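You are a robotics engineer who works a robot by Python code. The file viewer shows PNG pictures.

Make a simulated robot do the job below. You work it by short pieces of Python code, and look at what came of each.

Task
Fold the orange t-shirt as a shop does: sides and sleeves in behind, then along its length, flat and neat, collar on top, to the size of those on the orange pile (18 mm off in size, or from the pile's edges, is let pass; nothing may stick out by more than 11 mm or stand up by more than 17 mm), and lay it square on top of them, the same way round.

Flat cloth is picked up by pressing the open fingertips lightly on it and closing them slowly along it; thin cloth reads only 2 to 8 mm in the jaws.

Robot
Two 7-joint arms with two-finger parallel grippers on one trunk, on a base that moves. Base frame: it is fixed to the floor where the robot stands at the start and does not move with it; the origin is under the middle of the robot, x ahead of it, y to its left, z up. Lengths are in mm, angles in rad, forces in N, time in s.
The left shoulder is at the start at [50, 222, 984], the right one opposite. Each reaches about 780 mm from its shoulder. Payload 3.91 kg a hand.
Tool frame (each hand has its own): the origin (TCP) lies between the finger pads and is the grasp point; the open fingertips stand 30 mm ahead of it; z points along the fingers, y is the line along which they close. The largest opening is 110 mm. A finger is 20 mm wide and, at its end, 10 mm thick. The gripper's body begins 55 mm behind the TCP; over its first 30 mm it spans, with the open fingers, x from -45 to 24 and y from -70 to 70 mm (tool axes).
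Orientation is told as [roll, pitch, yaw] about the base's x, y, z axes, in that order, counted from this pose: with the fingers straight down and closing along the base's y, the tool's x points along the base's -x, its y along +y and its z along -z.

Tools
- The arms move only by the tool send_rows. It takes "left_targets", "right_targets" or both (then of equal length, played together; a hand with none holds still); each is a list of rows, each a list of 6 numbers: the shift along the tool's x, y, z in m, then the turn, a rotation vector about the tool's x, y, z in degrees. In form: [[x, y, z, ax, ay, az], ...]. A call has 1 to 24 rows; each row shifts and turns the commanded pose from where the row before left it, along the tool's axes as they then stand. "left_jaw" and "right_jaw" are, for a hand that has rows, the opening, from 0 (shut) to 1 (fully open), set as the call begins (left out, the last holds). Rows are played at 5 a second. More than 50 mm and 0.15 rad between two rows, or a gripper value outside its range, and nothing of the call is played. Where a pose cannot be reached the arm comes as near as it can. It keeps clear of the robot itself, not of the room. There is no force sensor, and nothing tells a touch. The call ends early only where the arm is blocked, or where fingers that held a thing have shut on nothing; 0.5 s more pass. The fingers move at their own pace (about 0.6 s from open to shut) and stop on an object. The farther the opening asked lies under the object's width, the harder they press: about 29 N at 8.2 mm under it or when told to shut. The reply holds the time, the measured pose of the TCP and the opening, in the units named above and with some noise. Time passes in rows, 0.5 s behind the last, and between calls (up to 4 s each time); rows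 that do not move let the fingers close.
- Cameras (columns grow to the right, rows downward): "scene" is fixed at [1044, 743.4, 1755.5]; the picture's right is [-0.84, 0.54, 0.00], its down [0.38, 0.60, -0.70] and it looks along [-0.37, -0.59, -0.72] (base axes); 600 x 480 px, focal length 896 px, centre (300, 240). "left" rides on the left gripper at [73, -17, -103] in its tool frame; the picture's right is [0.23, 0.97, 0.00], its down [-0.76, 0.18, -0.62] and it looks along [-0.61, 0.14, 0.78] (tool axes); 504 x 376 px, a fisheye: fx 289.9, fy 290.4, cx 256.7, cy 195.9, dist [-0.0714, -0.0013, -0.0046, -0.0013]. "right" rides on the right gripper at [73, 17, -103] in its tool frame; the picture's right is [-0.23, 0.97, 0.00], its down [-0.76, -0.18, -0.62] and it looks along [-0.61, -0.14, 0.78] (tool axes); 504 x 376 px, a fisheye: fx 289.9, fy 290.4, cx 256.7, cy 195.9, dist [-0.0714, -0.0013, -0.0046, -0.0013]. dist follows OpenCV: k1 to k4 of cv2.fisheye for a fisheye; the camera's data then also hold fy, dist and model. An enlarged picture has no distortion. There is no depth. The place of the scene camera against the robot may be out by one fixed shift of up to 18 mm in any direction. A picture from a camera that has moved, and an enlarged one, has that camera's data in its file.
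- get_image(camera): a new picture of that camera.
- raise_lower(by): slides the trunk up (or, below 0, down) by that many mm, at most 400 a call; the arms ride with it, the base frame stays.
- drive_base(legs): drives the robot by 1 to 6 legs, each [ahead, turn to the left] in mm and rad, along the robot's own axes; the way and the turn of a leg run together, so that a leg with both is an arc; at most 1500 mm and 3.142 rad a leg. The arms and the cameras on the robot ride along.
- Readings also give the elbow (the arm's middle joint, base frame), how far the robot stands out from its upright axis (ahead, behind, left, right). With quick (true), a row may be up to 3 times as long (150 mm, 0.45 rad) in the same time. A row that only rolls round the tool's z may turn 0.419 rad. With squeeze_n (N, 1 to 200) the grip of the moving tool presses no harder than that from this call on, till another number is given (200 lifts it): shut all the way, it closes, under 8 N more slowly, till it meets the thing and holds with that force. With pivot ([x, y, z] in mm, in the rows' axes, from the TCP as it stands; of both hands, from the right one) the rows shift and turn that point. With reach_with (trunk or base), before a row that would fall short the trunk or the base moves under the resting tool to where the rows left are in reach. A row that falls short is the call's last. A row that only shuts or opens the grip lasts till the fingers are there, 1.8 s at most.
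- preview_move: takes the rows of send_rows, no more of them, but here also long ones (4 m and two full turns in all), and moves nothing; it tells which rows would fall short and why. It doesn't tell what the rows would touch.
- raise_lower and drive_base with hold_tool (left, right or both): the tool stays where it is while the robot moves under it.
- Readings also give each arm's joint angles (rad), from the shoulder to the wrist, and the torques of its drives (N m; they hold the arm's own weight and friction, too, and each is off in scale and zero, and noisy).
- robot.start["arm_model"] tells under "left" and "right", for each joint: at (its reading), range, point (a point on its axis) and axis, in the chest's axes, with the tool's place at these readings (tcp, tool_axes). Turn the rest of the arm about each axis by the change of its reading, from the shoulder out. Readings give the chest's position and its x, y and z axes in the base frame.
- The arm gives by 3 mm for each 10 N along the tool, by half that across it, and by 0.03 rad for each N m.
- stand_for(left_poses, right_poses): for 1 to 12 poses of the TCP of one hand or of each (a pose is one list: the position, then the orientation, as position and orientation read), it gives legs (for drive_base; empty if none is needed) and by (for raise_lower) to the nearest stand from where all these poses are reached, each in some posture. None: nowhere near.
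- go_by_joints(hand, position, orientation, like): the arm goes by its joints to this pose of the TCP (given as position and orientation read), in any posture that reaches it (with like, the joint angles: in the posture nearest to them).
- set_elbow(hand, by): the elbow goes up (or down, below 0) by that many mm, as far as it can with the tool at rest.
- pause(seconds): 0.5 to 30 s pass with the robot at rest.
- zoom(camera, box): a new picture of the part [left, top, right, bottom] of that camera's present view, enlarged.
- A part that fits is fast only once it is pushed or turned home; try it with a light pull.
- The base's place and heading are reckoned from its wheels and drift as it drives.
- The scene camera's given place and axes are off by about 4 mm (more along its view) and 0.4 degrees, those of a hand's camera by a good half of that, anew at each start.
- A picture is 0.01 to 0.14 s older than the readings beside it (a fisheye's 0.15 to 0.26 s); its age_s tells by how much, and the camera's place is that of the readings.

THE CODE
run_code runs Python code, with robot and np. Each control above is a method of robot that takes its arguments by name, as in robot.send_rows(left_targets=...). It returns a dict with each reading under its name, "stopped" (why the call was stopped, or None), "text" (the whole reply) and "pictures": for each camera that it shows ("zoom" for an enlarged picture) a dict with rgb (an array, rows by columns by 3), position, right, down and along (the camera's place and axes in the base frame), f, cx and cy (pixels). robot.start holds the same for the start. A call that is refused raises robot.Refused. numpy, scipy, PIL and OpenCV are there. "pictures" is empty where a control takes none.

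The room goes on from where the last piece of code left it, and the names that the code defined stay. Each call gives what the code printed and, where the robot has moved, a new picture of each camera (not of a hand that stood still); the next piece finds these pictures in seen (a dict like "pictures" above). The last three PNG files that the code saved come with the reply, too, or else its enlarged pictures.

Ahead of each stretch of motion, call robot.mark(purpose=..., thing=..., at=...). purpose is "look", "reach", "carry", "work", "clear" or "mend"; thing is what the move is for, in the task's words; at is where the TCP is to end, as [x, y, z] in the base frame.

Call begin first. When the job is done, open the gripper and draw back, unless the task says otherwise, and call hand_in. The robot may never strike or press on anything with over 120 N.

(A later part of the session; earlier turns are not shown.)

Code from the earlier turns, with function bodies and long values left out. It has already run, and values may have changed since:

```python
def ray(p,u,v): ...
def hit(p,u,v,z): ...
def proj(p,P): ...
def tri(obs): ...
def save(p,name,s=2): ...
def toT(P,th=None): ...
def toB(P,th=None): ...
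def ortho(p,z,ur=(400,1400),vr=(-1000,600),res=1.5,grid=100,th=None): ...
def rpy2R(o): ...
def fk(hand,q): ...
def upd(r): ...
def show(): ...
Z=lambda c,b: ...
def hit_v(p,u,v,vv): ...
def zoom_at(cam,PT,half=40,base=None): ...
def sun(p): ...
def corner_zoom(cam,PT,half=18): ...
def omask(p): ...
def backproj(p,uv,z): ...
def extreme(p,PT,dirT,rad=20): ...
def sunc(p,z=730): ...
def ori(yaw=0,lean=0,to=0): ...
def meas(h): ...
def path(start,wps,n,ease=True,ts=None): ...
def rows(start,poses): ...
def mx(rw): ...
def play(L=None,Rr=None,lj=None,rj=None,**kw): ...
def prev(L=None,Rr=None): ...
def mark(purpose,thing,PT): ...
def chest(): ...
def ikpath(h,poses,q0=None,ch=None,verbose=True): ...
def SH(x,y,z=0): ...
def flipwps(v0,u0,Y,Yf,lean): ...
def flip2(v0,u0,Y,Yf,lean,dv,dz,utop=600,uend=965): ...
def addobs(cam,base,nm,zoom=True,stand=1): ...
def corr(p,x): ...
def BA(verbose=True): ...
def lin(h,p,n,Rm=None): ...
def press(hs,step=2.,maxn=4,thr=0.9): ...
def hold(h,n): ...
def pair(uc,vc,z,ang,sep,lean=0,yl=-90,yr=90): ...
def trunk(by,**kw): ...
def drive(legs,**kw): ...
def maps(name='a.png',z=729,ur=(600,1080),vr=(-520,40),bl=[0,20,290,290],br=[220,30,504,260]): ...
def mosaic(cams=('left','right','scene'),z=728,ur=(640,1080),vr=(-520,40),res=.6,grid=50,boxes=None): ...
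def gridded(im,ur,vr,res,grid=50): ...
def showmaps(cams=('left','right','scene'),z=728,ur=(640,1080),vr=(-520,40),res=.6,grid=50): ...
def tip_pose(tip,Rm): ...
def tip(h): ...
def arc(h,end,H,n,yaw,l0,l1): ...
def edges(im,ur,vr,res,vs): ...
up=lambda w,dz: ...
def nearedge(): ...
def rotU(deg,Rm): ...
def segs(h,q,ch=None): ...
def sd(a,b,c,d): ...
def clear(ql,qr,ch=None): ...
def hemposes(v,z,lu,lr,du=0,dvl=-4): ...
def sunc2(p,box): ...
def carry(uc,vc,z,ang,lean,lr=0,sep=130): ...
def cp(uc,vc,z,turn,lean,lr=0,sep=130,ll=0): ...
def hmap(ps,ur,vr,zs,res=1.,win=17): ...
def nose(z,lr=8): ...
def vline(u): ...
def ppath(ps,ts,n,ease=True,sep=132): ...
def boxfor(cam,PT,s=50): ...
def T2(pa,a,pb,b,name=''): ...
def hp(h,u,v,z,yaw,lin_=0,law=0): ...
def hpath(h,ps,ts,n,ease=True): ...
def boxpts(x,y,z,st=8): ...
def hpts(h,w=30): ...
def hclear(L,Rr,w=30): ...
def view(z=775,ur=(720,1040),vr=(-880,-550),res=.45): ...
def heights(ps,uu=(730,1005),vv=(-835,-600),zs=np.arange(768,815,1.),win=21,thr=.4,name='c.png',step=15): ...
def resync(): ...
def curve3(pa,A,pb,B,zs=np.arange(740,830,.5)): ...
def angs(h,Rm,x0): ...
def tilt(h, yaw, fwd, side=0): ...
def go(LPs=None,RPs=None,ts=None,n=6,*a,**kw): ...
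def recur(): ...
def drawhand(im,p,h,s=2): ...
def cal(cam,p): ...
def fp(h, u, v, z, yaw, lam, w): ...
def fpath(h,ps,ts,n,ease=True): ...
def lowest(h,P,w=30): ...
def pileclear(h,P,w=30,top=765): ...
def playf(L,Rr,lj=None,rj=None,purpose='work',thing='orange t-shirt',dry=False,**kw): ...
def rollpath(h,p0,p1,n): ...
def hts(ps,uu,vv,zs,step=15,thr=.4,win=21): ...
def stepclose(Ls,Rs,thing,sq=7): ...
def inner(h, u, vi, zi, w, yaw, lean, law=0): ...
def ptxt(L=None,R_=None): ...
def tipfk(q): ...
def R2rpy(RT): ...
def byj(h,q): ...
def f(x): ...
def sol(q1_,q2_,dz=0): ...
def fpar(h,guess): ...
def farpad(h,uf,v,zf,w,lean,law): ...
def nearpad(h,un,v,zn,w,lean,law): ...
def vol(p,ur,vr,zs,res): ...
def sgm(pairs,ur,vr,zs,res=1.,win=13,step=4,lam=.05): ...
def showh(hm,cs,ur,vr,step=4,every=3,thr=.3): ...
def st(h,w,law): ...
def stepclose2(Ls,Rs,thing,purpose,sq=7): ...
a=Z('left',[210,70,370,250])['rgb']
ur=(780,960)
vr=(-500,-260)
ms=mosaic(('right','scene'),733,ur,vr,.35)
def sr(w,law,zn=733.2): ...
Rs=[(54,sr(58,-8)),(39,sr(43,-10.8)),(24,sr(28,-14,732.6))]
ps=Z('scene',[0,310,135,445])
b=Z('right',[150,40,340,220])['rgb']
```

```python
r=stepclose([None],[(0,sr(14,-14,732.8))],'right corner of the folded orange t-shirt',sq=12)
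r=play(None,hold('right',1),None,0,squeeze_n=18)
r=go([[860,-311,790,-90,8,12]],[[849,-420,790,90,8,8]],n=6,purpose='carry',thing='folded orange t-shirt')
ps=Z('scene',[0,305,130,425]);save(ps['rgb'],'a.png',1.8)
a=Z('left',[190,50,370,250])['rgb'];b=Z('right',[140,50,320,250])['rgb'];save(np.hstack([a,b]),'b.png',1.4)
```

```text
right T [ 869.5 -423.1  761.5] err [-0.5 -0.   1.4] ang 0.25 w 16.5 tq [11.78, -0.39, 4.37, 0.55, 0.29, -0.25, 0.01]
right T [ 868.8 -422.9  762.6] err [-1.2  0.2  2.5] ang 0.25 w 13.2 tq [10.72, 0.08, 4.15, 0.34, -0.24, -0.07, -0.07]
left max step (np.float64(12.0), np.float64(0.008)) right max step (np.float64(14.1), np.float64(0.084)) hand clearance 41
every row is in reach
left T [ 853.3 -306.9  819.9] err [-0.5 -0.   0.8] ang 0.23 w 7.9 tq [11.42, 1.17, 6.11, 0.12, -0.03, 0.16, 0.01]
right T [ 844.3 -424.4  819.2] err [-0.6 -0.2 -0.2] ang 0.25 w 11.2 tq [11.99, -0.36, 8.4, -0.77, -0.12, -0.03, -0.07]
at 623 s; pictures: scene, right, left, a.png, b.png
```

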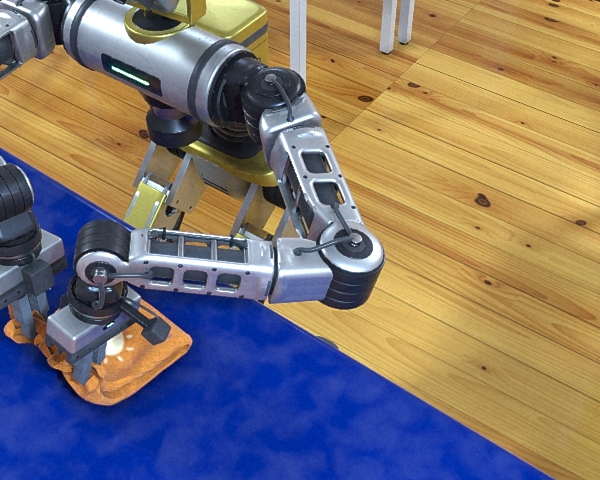

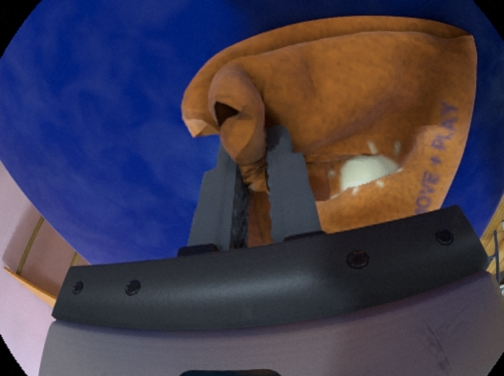

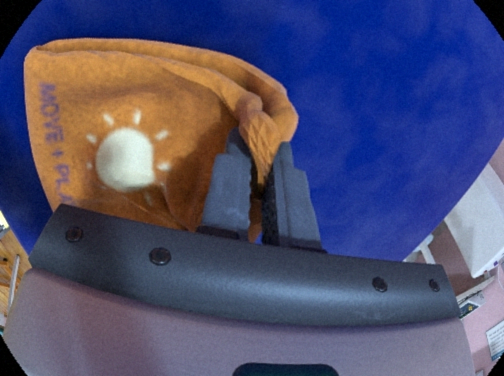

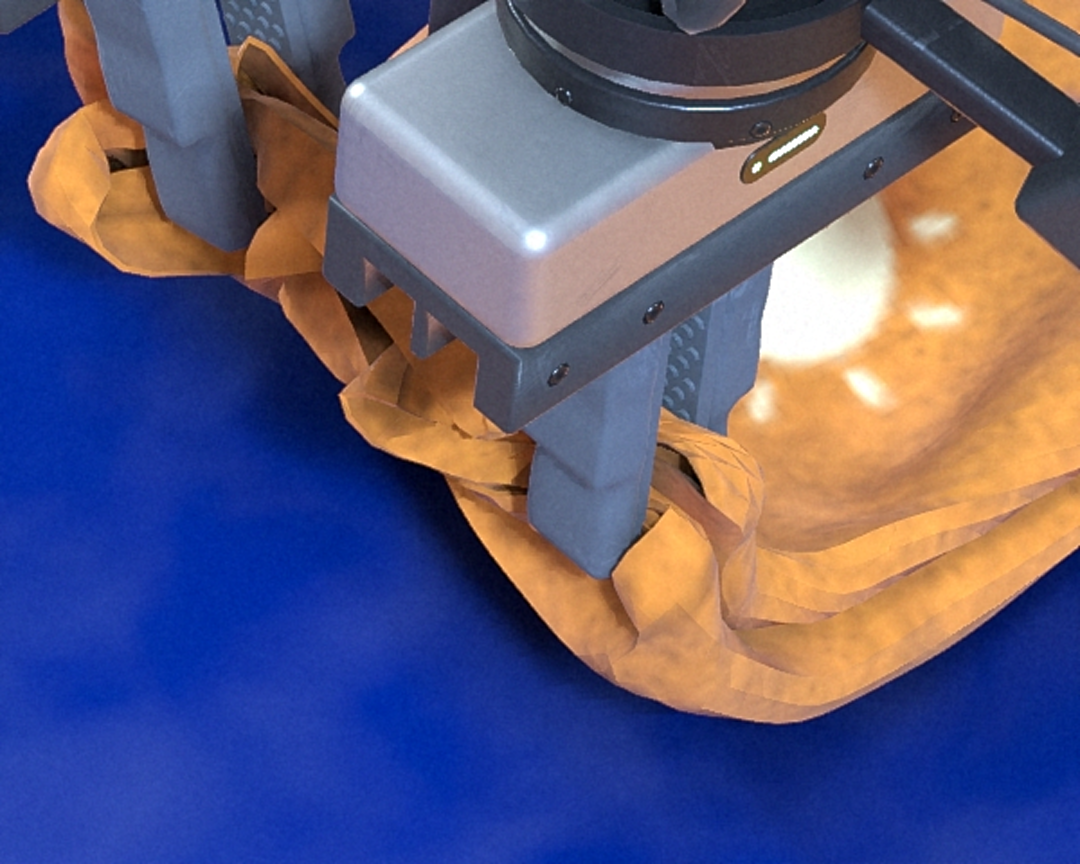

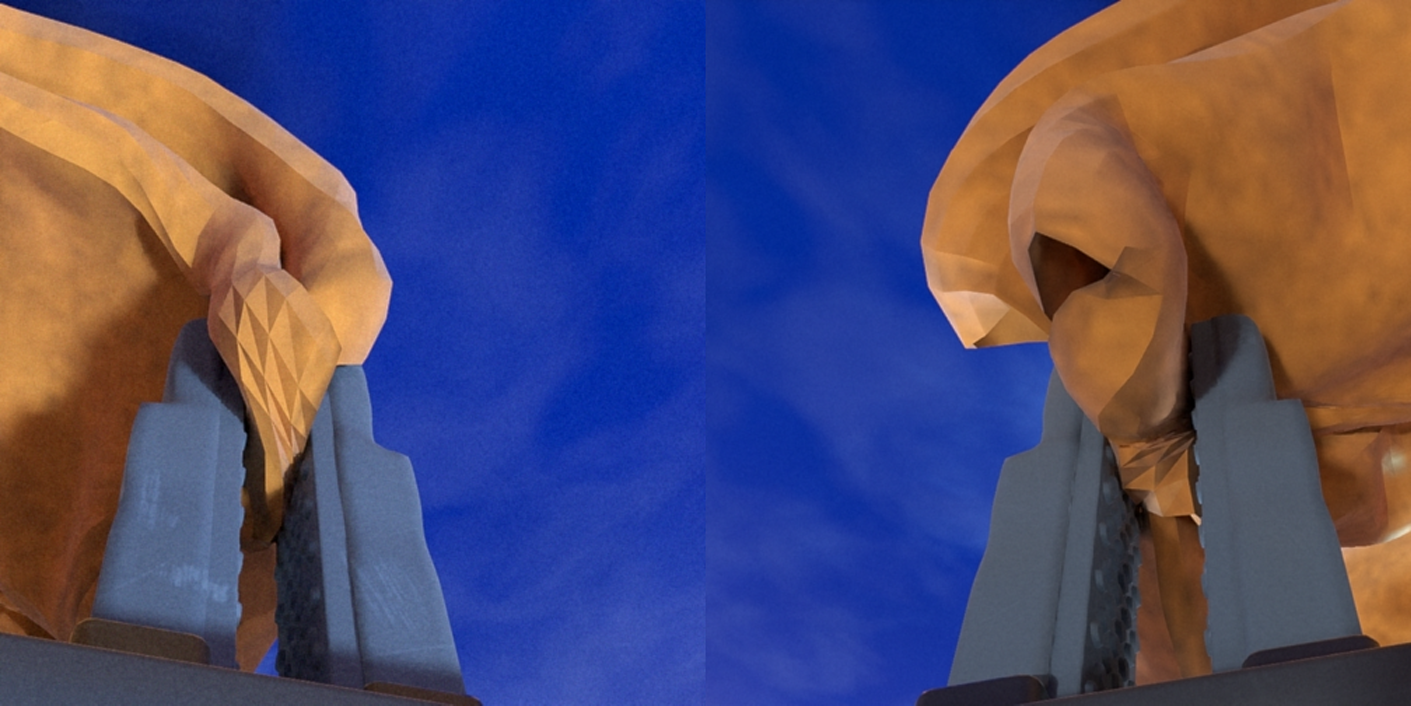

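```python
Lp=[[835,-312,860,-90,8,10],[790,-330,945,-90,8,6],[765,-430,992,-90,8,4],[752,-570,995,-90,8,4],[750,-650,995,-90,8,4]]
Rp=[[827,-421,856,90,8,8],[786,-439,939,90,8,6],[765,-539,985,90,8,4],[754,-679,988,90,8,4],[754,-759,988,90,8,4]]
r=go(Lp,Rp,ts=[0,1.2,2.6,4.2,6,7.6],n=24,purpose='carry',thing='folded orange t-shirt')
r=upd(robot.pause(seconds=1))
ur=(690,1040);vr=(-860,-560)
ms=mosaic(('left','right'),761,ur,vr,.45);save(np.hstack([gridded(m,ur,vr,.45,25) for m in ms]),'c.png',1)
```

```text
left max step (np.float64(34.4), np.float64(0.021)) right max step (np.float64(34.4), np.float64(0.012)) hand clearance 44
every row is in reach
left T [ 747.8 -645.4 1025.2] err [-0.1  0.4  0.6] ang 0.2 w 7.9 tq [11.01, 2.77, 5.12, -2.38, -0.06, 0.15, 0.04]
right T [ 750.5 -762.6 1017.8] err [-1.4  0.6  0.2] ang 0.27 w 11.2 tq [7.45, -3.56, 6.28, -2.64, -0.07, 0.11, 0.0]
at 629 s; pictures: scene, right, left, c.png
```

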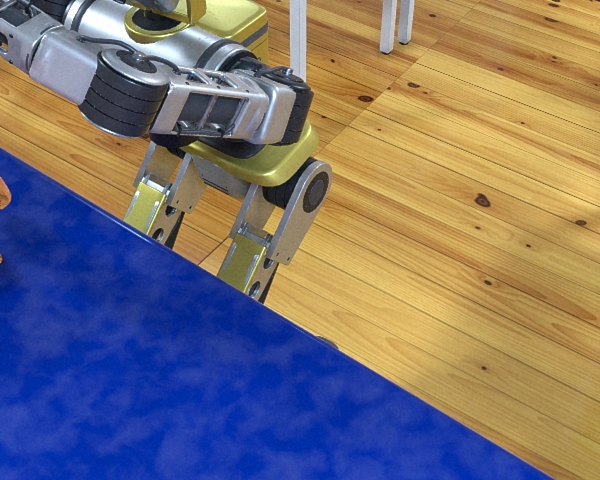

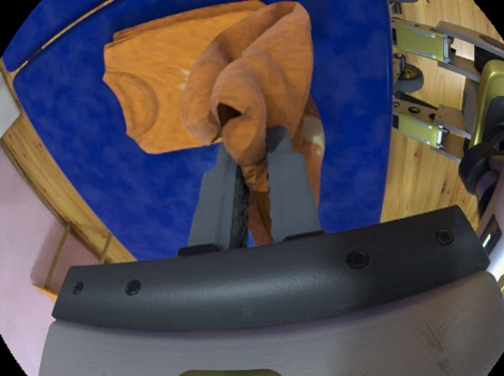

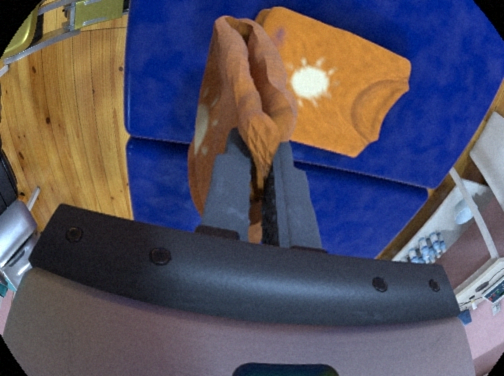

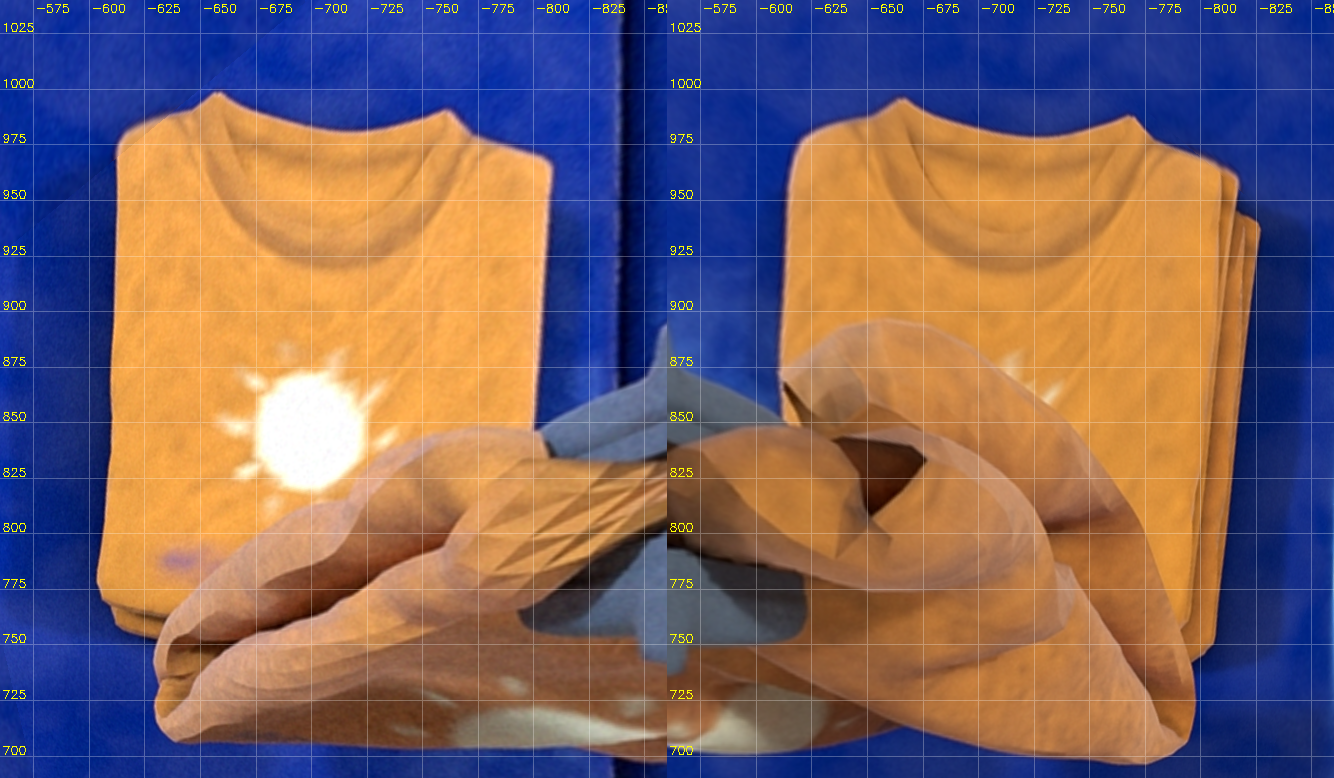

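```python
pl=cal('left',Z('left',[205,0,325,100]));pr=cal('right',Z('right',[220,0,330,80]))
save(np.hstack([np.rot90(pl['rgb'],1),np.rot90(pr['rgb'],-1)]),'b.png',1.4)
print(np.round(toT(pl['position'])),np.round(toT(pr['position'])))
ur=(690,810)
a=gridded(ortho(pl,755,ur,(-700,-580),.17,0),ur,(-700,-580),.17,10);b=gridded(ortho(pr,755,ur,(-840,-720),.17,0),ur,(-840,-720),.17,10)
save(np.hstack([a,b]),'c.png',1)
pl2=cal('left',Z('left',[260,0,420,170]));pr2=cal('right',Z('right',[95,0,255,165]))
hm,cs=hts([pl2,pr2],(860,1000),(-810,-610),np.arange(745,775,.5),step=15,win=19)
```

```text
[ 724. -561. 1114.] [ 729. -843. 1104.]
     -620  -635  -650  -665  -680  -695  -710  -725  -740  -755  -770  -785  -800
990   752   745   750   755   761   764   764   764   745   745   755   758   754
975   754   757   757   755   764   765   752   752   748   751   752   763   766
960   758   759   757   757   754   763   774   748   750   752   753   766   759
945   759   760   758   758   758   764   764   750   752   753   753   760   759
930   759   760   759   759   760   761   755   750   754   755   755   758   759
915   760   760   759   759   760   762   767   755   755   756   756   759   758
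900   760   761     0   759   758   758   757   756   756   757   757   760   754
885   761     0     0     0     0     0   756   756   756   756   757   761   755
870   762     0     0     0     0     0     0   754   755   756   760   761   756
at 629 s; pictures: b.png, c.png
```

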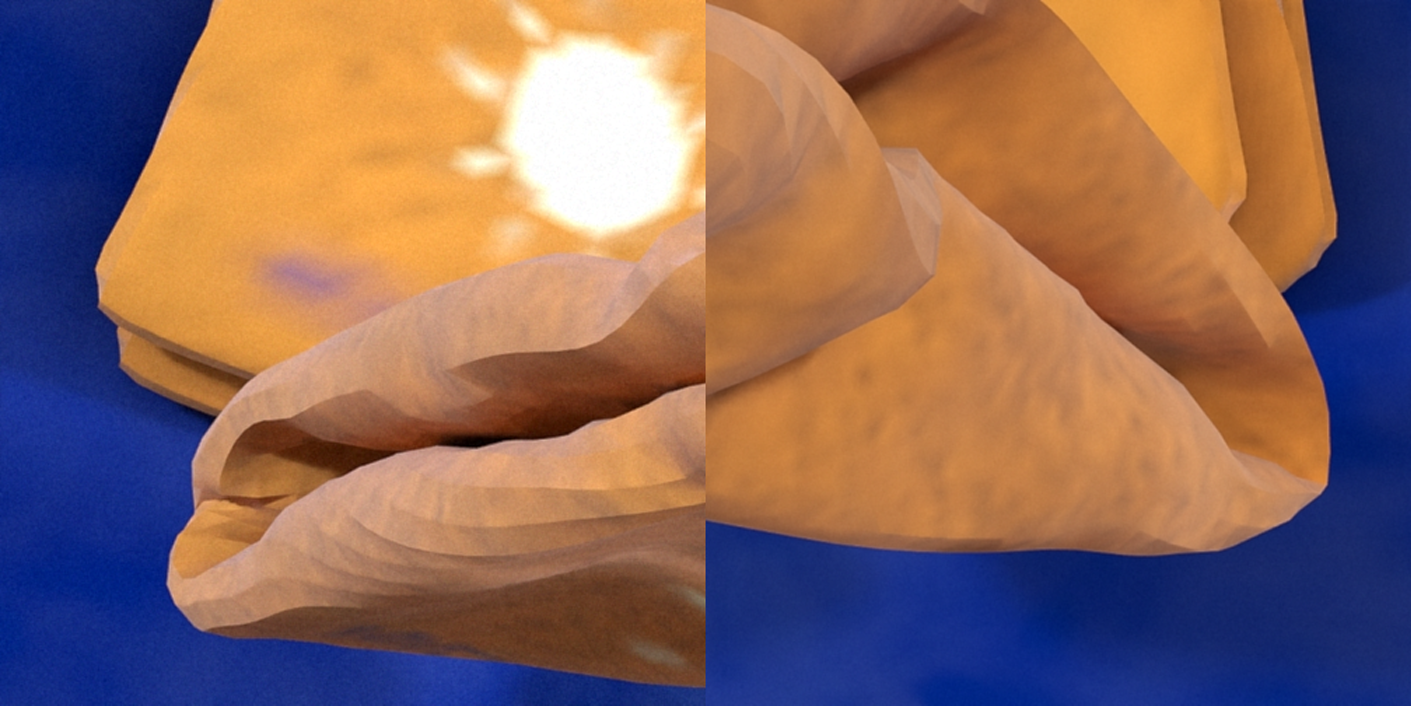

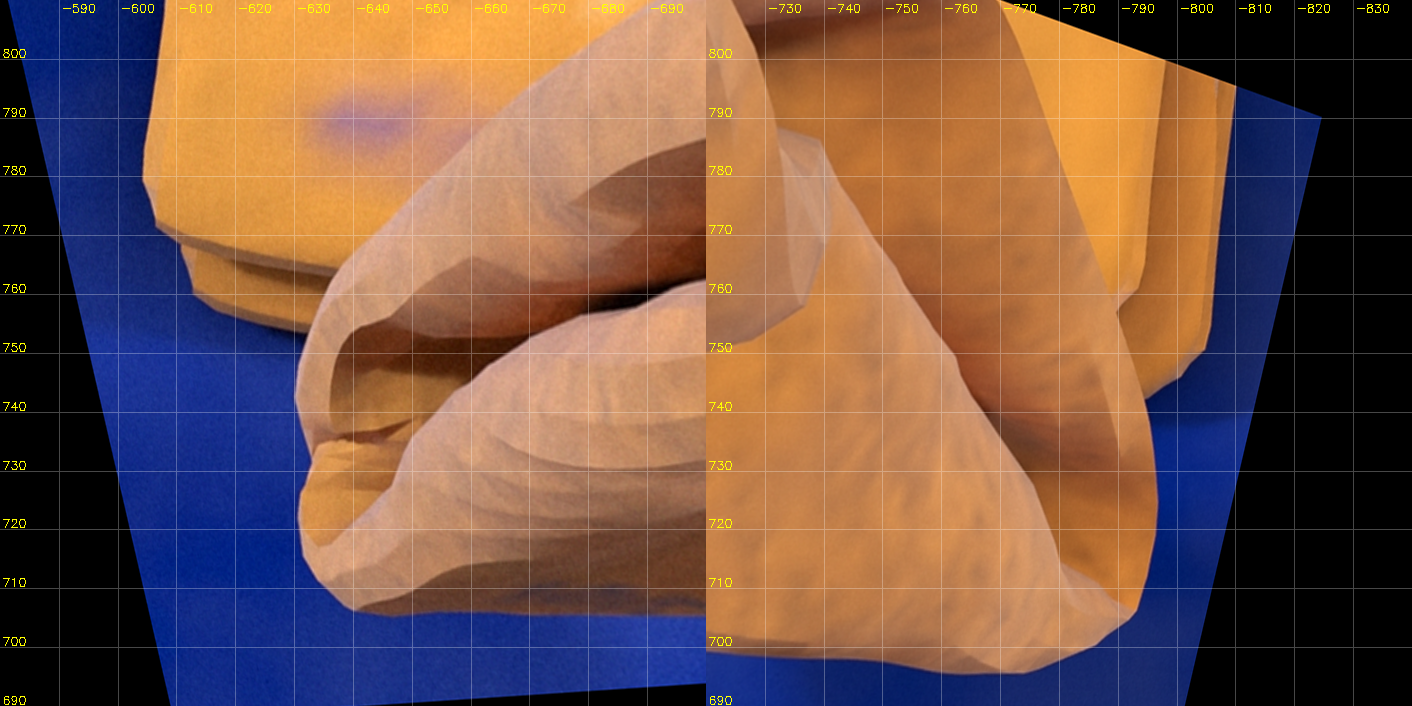

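```python
Lp=[[775,-643,972,-90,8,4],[806,-642,941,-90,8,4],[846,-644,910,-90,8,4]]
Rp=[[775,-752,966,90,8,4],[803,-751,935,90,8,4],[840,-753,904,90,8,4]]
r=go(Lp,Rp,ts=[0,1.3,2.6,3.8],n=12,purpose='carry',thing='folded orange t-shirt')
ur=(700,1020);vr=(-850,-570)
ms=mosaic(('left','right'),765,ur,vr,.42);save(np.hstack([gridded(m,ur,vr,.42,25) for m in ms]),'c.png',1)
pl=cal('left',Z('left',[130,0,330,170]));pr=cal('right',Z('right',[200,0,400,170]))
save(np.hstack([np.rot90(pl['rgb'],1),np.rot90(pr['rgb'],-1)]),'b.png',1.4)
```

```text
left max step (np.float64(14.9), np.float64(0.0)) right max step (np.float64(14.2), np.float64(0.0)) hand clearance 44
every row is in reach
left T [ 844.  -639.6  940.2] err [0.  0.2 0.6] ang 0.16 w 7.9 tq [14.44, 2.5, 5.58, -1.71, 0.01, 0.03, -0.04]
right T [ 836.4 -756.5  934.3] err [-1.5  0.7  0.7] ang 0.34 w 11.2 tq [9.74, -1.39, 7.97, -1.24, -0.12, 0.23, 0.01]
at 632 s; pictures: scene, right, left, c.png, b.png
```

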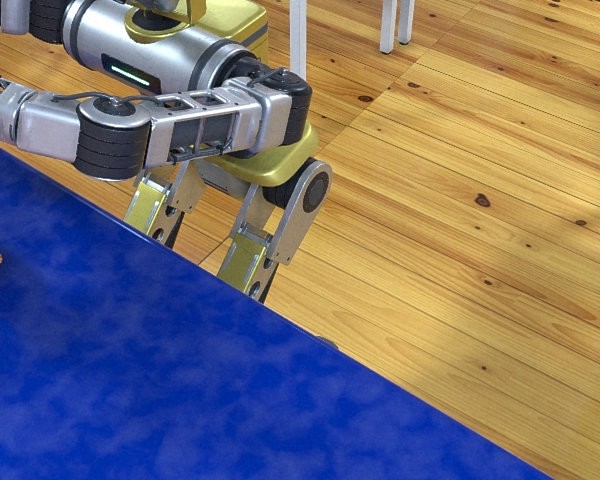

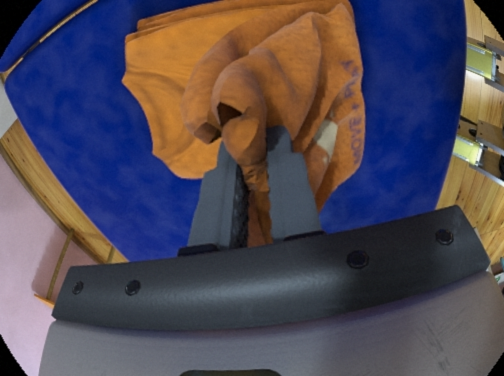

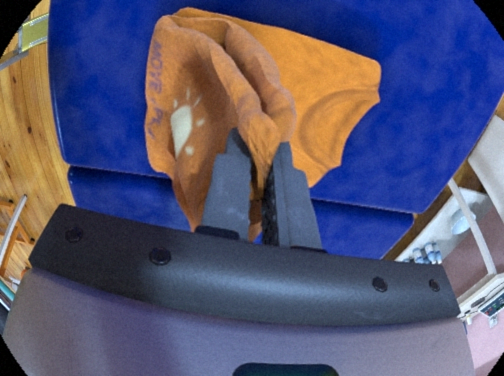

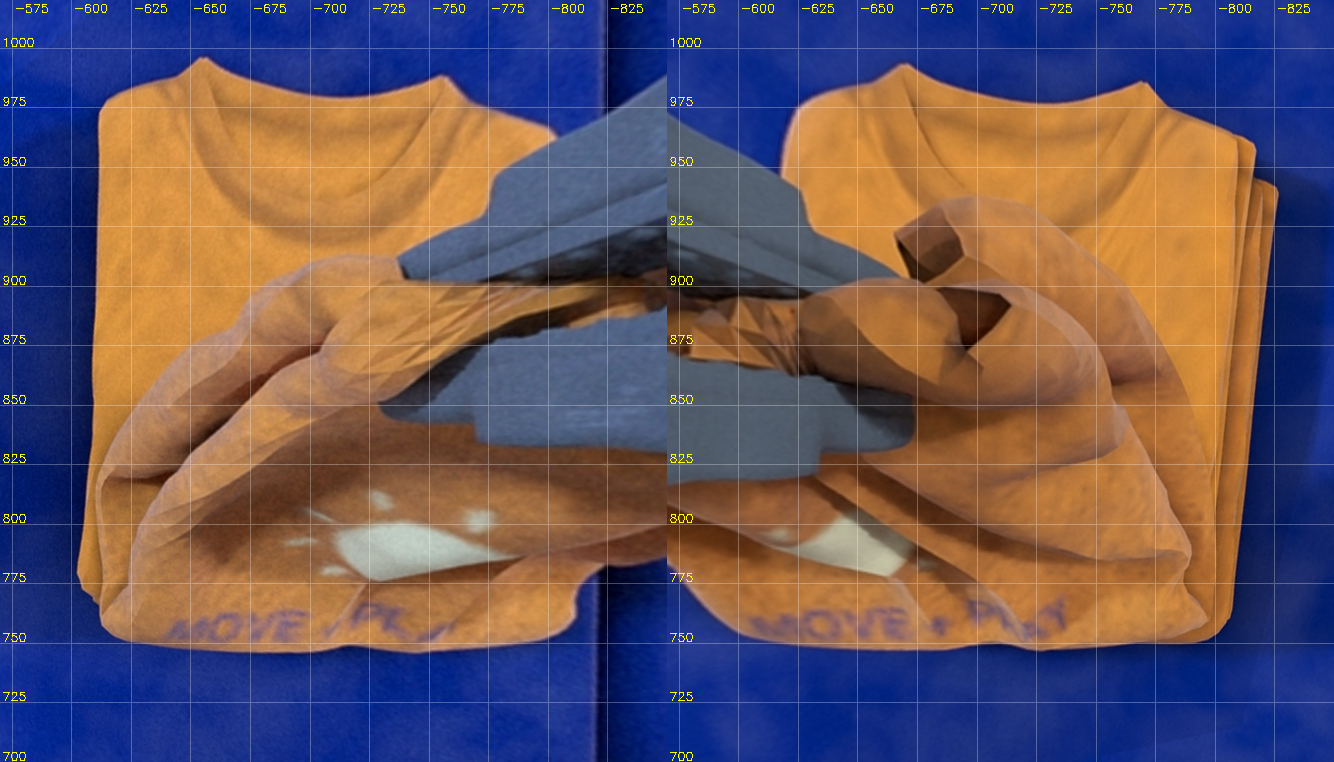

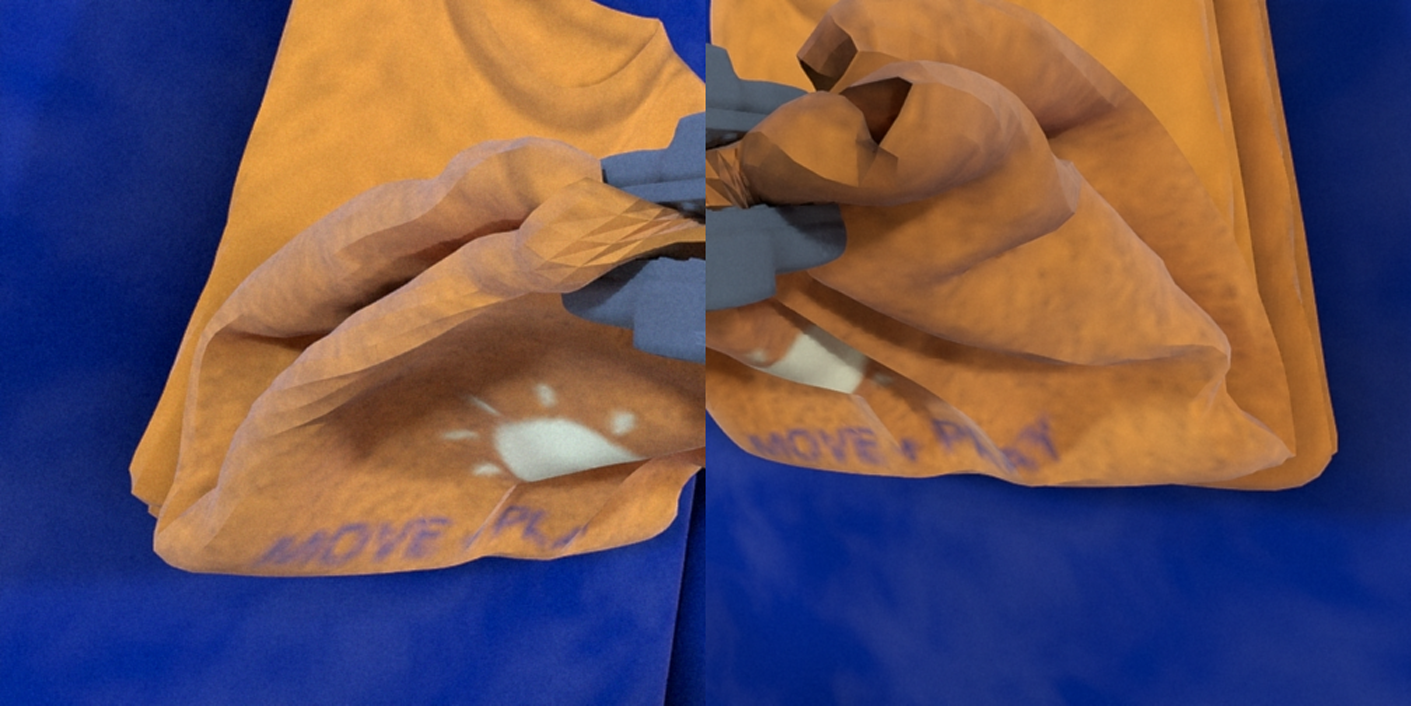

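```python
Lp=[[888,-646,872,-90,9,5],[922,-648,832,-90,10,6],[941,-649,802,-90,11,7],[947,-649,786,-90,11,7]]
Rp=[[879,-755,868,90,8,4],[910,-757,830,90,7,4],[927,-758,802,90,6,4],[932,-758,786,90,6,4]]
r=go(Lp,Rp,ts=[0,1.4,2.8,3.9,4.7],n=13,purpose='carry',thing='folded orange t-shirt')
ur=(720,1020);vr=(-850,-570)
ms=mosaic(('left','right'),772,ur,vr,.42);save(np.hstack([gridded(m,ur,vr,.42,25) for m in ms]),'c.png',1)
```

```text
left max step (np.float64(18.2), np.float64(0.013)) right max step (np.float64(17.1), np.float64(0.009)) hand clearance 44
every row is in reach
left T [ 943.7 -643.1  816.3] err [0.3 0.2 1.1] ang 0.29 w 7.9 tq [14.9, 0.68, 4.36, -0.34, -0.02, 0.15, 0.02]
right T [ 929.  -761.4  817.1] err [-0.9 -0.2  1.3] ang 0.29 w 11.2 tq [11.33, -0.76, 7.51, -0.6, -0.08, -0.04, -0.04]
at 635 s; pictures: scene, right, left, c.png
```

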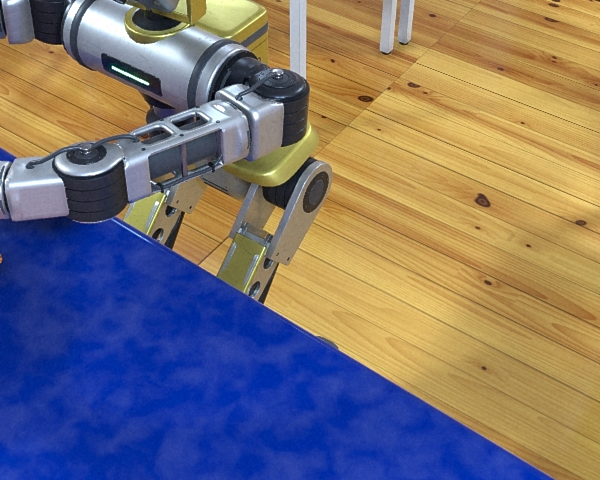

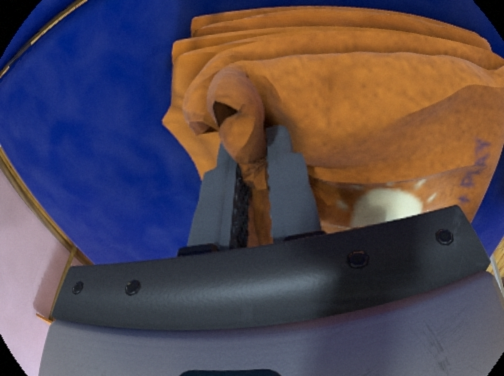

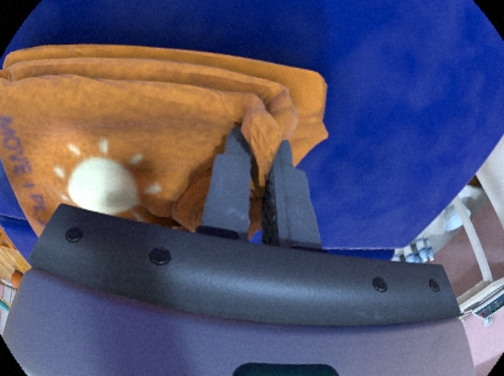

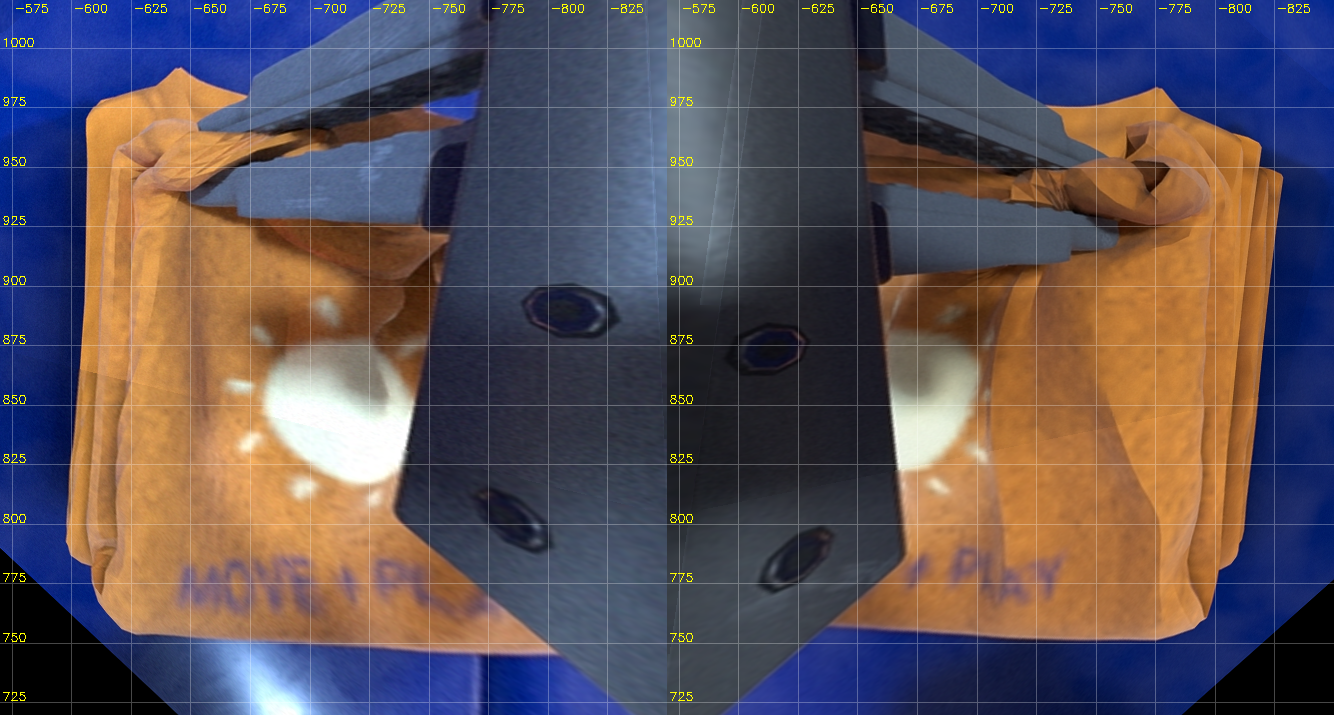

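```python
r=go([nearpad('left',945,-649,783,48,11,10)],[nearpad('right',928,-758,783,52,6,9)],n=3,lj=48,rj=52,purpose='clear',thing='folded orange t-shirt',squeeze_n=12)
a=Z('left',[150,20,400,250])['rgb'];b=Z('right',[110,20,360,250])['rgb'];save(np.hstack([np.rot90(a,1),np.rot90(b,-1)]),'b.png',1.5)
ur=(720,1030);vr=(-850,-570)
ms=mosaic(('left','right'),772,ur,vr,.42);save(np.hstack([gridded(m,ur,vr,.42,25) for m in ms]),'c.png',1)
```

```text
left max step (np.float64(8.7), np.float64(0.023)) right max step (np.float64(8.3), np.float64(0.038)) hand clearance 45
every row is in reach
left T [ 963.5 -642.8  816.9] err [-0.1  0.5  0.7] ang 0.37 w 47.9 tq [16.0, 1.3, 3.69, 0.09, 0.02, 0.3, 0.04]
right T [ 947.8 -761.5  817.4] err [-1.2 -0.3  0.9] ang 0.12 w 51.5 tq [11.92, -1.11, 8.23, -0.83, -0.16, 0.33, -0.06]
at 636 s; pictures: scene, right, left, b.png, c.png
```

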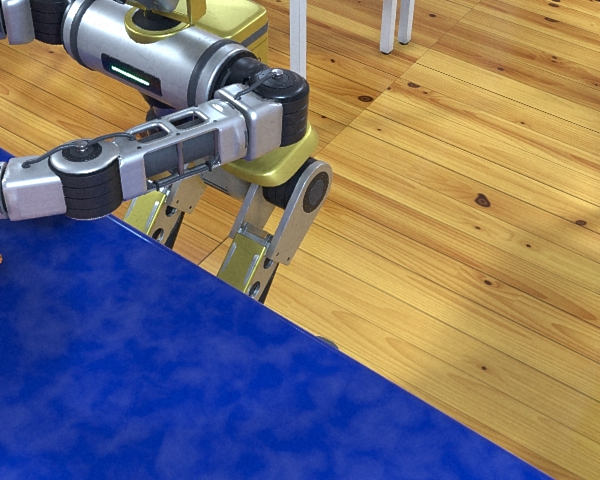

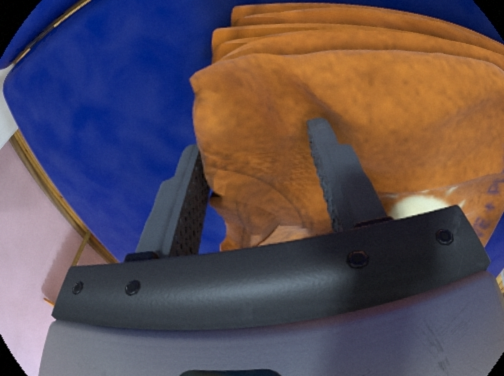

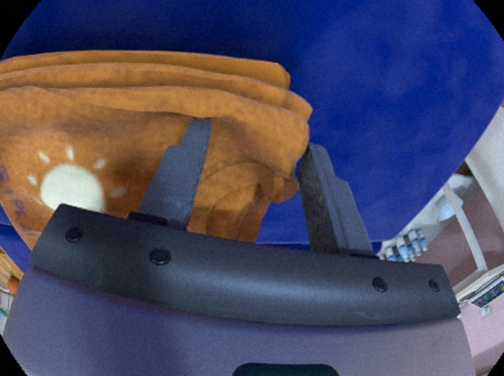

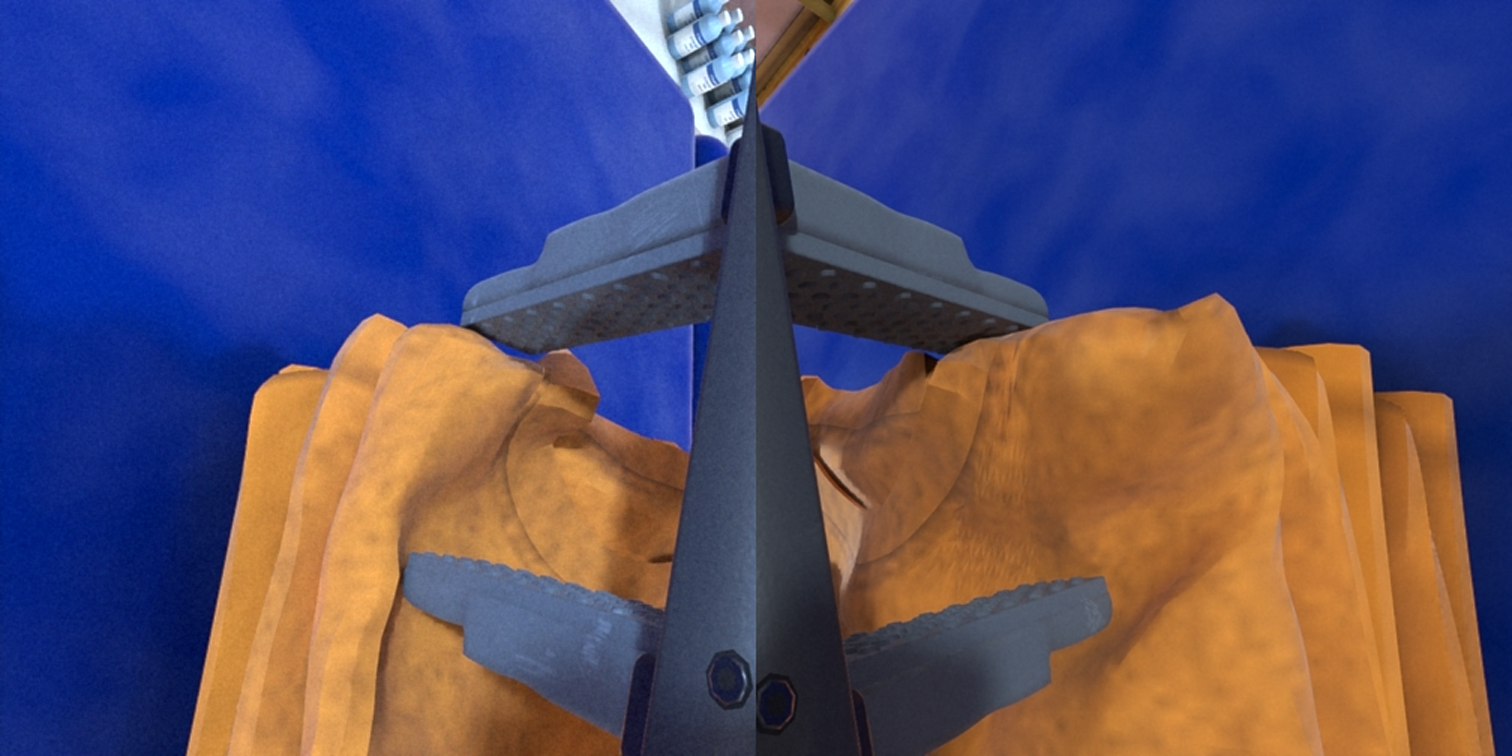

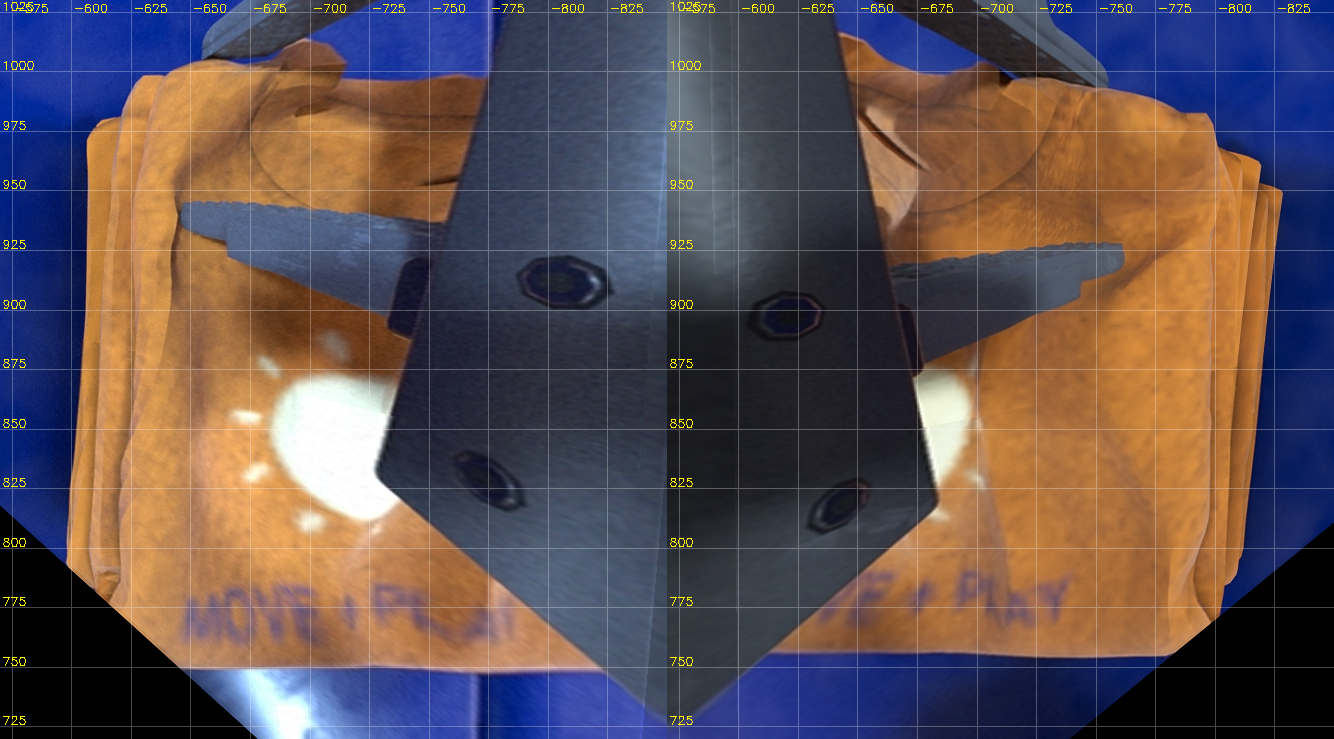

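```python
r=go([nearpad('left',946,-649,784,74,11,15),nearpad('left',944,-647,830,74,11,16),[960,-645,905,-90,8,16]],[nearpad('right',929,-758,784,76,6,11),nearpad('right',930,-760,830,76,6,12),[960,-775,905,90,4,14]],ts=[0,1.2,2.4,4],n=10,lj=74,rj=76,purpose='clear',thing='folded orange t-shirt')
ur=(720,1040);vr=(-850,-570)
ms=mosaic(('left','right'),778,ur,vr,.42);save(np.hstack([gridded(m,ur,vr,.42,25) for m in ms]),'c.png',1)
plD=cal('left',Z('left',[60,0,340,250]));prD=cal('right',Z('right',[170,0,450,250]))
ur=(744,1016);vr=(-820,-596)
hm,cs=sgm([(plD,prD)],ur,vr,np.arange(755,815,1.));showh(hm,cs,ur,vr,thr=.2)
```

```text
left max step (np.float64(23.6), np.float64(0.03)) right max step (np.float64(24.0), np.float64(0.014)) hand clearance 45
every row is in reach
left T [ 951.9 -641.3  934.9] err [ 0.1 -0.4  1.3] ang 0.17 w 73.9 tq [14.74, 2.1, 3.78, -1.36, -0.13, 0.26, -0.06]
right T [ 951.3 -777.5  934.7] err [-1.5 -0.4  0.7] ang 0.14 w 76.6 tq [11.93, -1.26, 8.16, -1.04, -0.2, 0.25, 0.01]
    -600 -612 -624 -636 -648 -660 -672 -684 -696 -708 -720 -732 -744 -756 -768 -780 -792 -804 -816
1012    .    .    .    .    .    .    .    .    .    .    .    .    .    .    .    .    .    .    .
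1000    .    .    .    .  769  764  783    .    .    .    .    .    .    .    .    .    .    .    .
988    .    .  781  784  794  794  784  782  781  770  785  771    .    .    .    .    .    .    .
976    .  776  782  794  791  787  786  786  788  796  795  796  799  801  799  798  771    .    .
964    .  775  791  787  786  783  784  786  789  794  794  796  798  799  798  799  802  776  765
952    .  772  765  763  780  779  780  784  789  793  794  795  795  797  798  799  775  760  763
940    .    .  765  781  779  779  780  784  789  793  794  793  791  797  794  789  780  764    .
928    .  760  760  784  779  779  780  787  788    .    .    .    .    .  795  783  783  770  757
916    .  766  774  788  780    .    .    .    .    .  755    .    .    .    .    .    .    .    .
904    .    .    .    .    .    .    .    .    .  762  767  765  757    .    .    .    .    .    .
892    .    .    .    .    .    .    .    .  756  795  792  766  759    .    .    .    .    .    .
880    .    .    .    .    .    .    .    .  761  791  792  797  760  758    .    .    .    .    .
868    .    .    .    .    .    .  779  780  786  790  791  797  796  797    .  771    .    .    .
856    .    .    .    .    .  779  780  779  796  791  791  797  795  795  796  756  757  759    .
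844    .    .    .    .  784  779  780  782  789  793  792  796  794  793  792  793  786  777    .
832    .    .  760  793  786  780  780  785  790  792  792  795  791  792  791  788  788  770  771
820    .  768  793  792  787  782  781  784  789  788  790  793  792  789  788  788  789  770    .
808    .  768  759  793  788  786  784  784  786  786  787  793  792  788  787  789  769  770    .
796    .  768  755  758  774  768  766  789  787  786    .  792  792  790  791  791  771  759    .
784    .    .  755    .  784  792  791  792  789  788  788  792  792  792  792  792  771  761    .
772    .    .    .    .  776  772  772  772  775  765  762  765  761  772  761  761    .    .    .
760    .    .    .    .    .  755  757  756  760  759  757  756  756  769    .    .    .    .    .
748    .    .    .    .    .    .    .    .    .    .    .    .    .    .    .    .    .    .    .
at 638 s; pictures: scene, right, left, c.png
```

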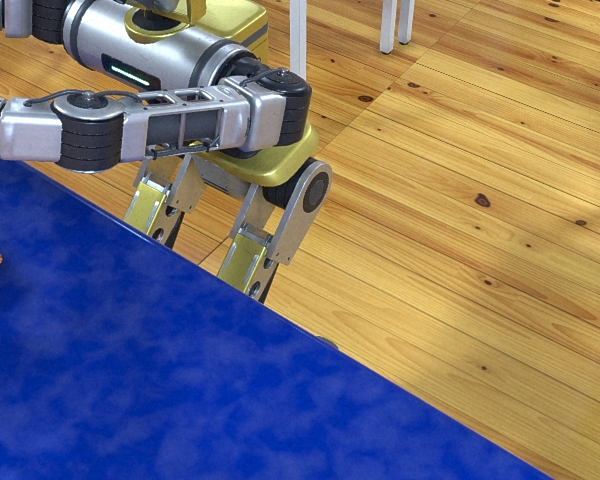

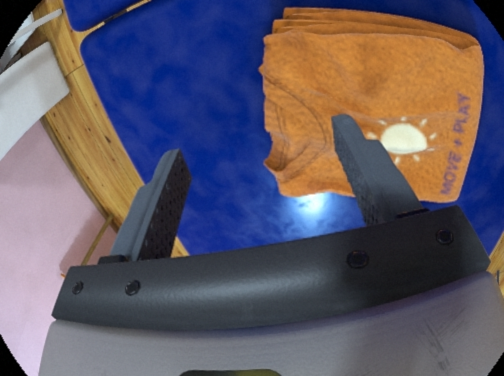

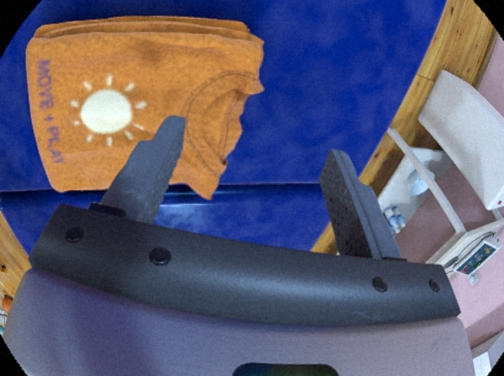

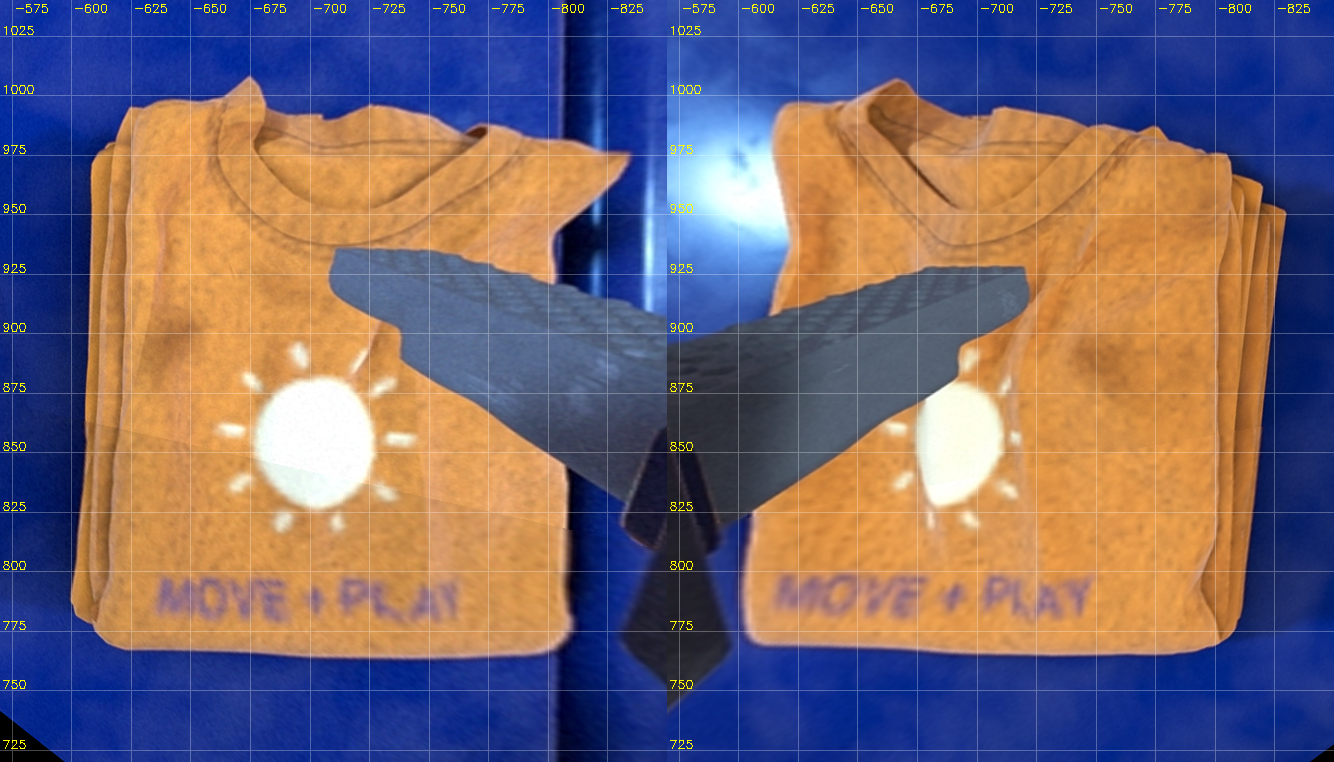

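```python
a=Z('left',[170,5,290,125])['rgb'];b=Z('right',[240,0,360,120])['rgb'];save(np.hstack([np.rot90(a,1),np.rot90(b,-1)]),'b.png',1.6)
a=Z('left',[160,100,280,220])['rgb'];b=Z('right',[240,95,360,215])['rgb'];save(np.hstack([np.rot90(a,1),np.rot90(b,-1)]),'a.png',1.6)
a=Z('left',[15,5,135,125])['rgb'];b=Z('right',[384,0,504,120])['rgb'];save(np.hstack([np.rot90(a,1),np.rot90(b,-1)]),'c.png',1.6)
```

```text
at 638 s; pictures: b.png, a.png, c.png
```

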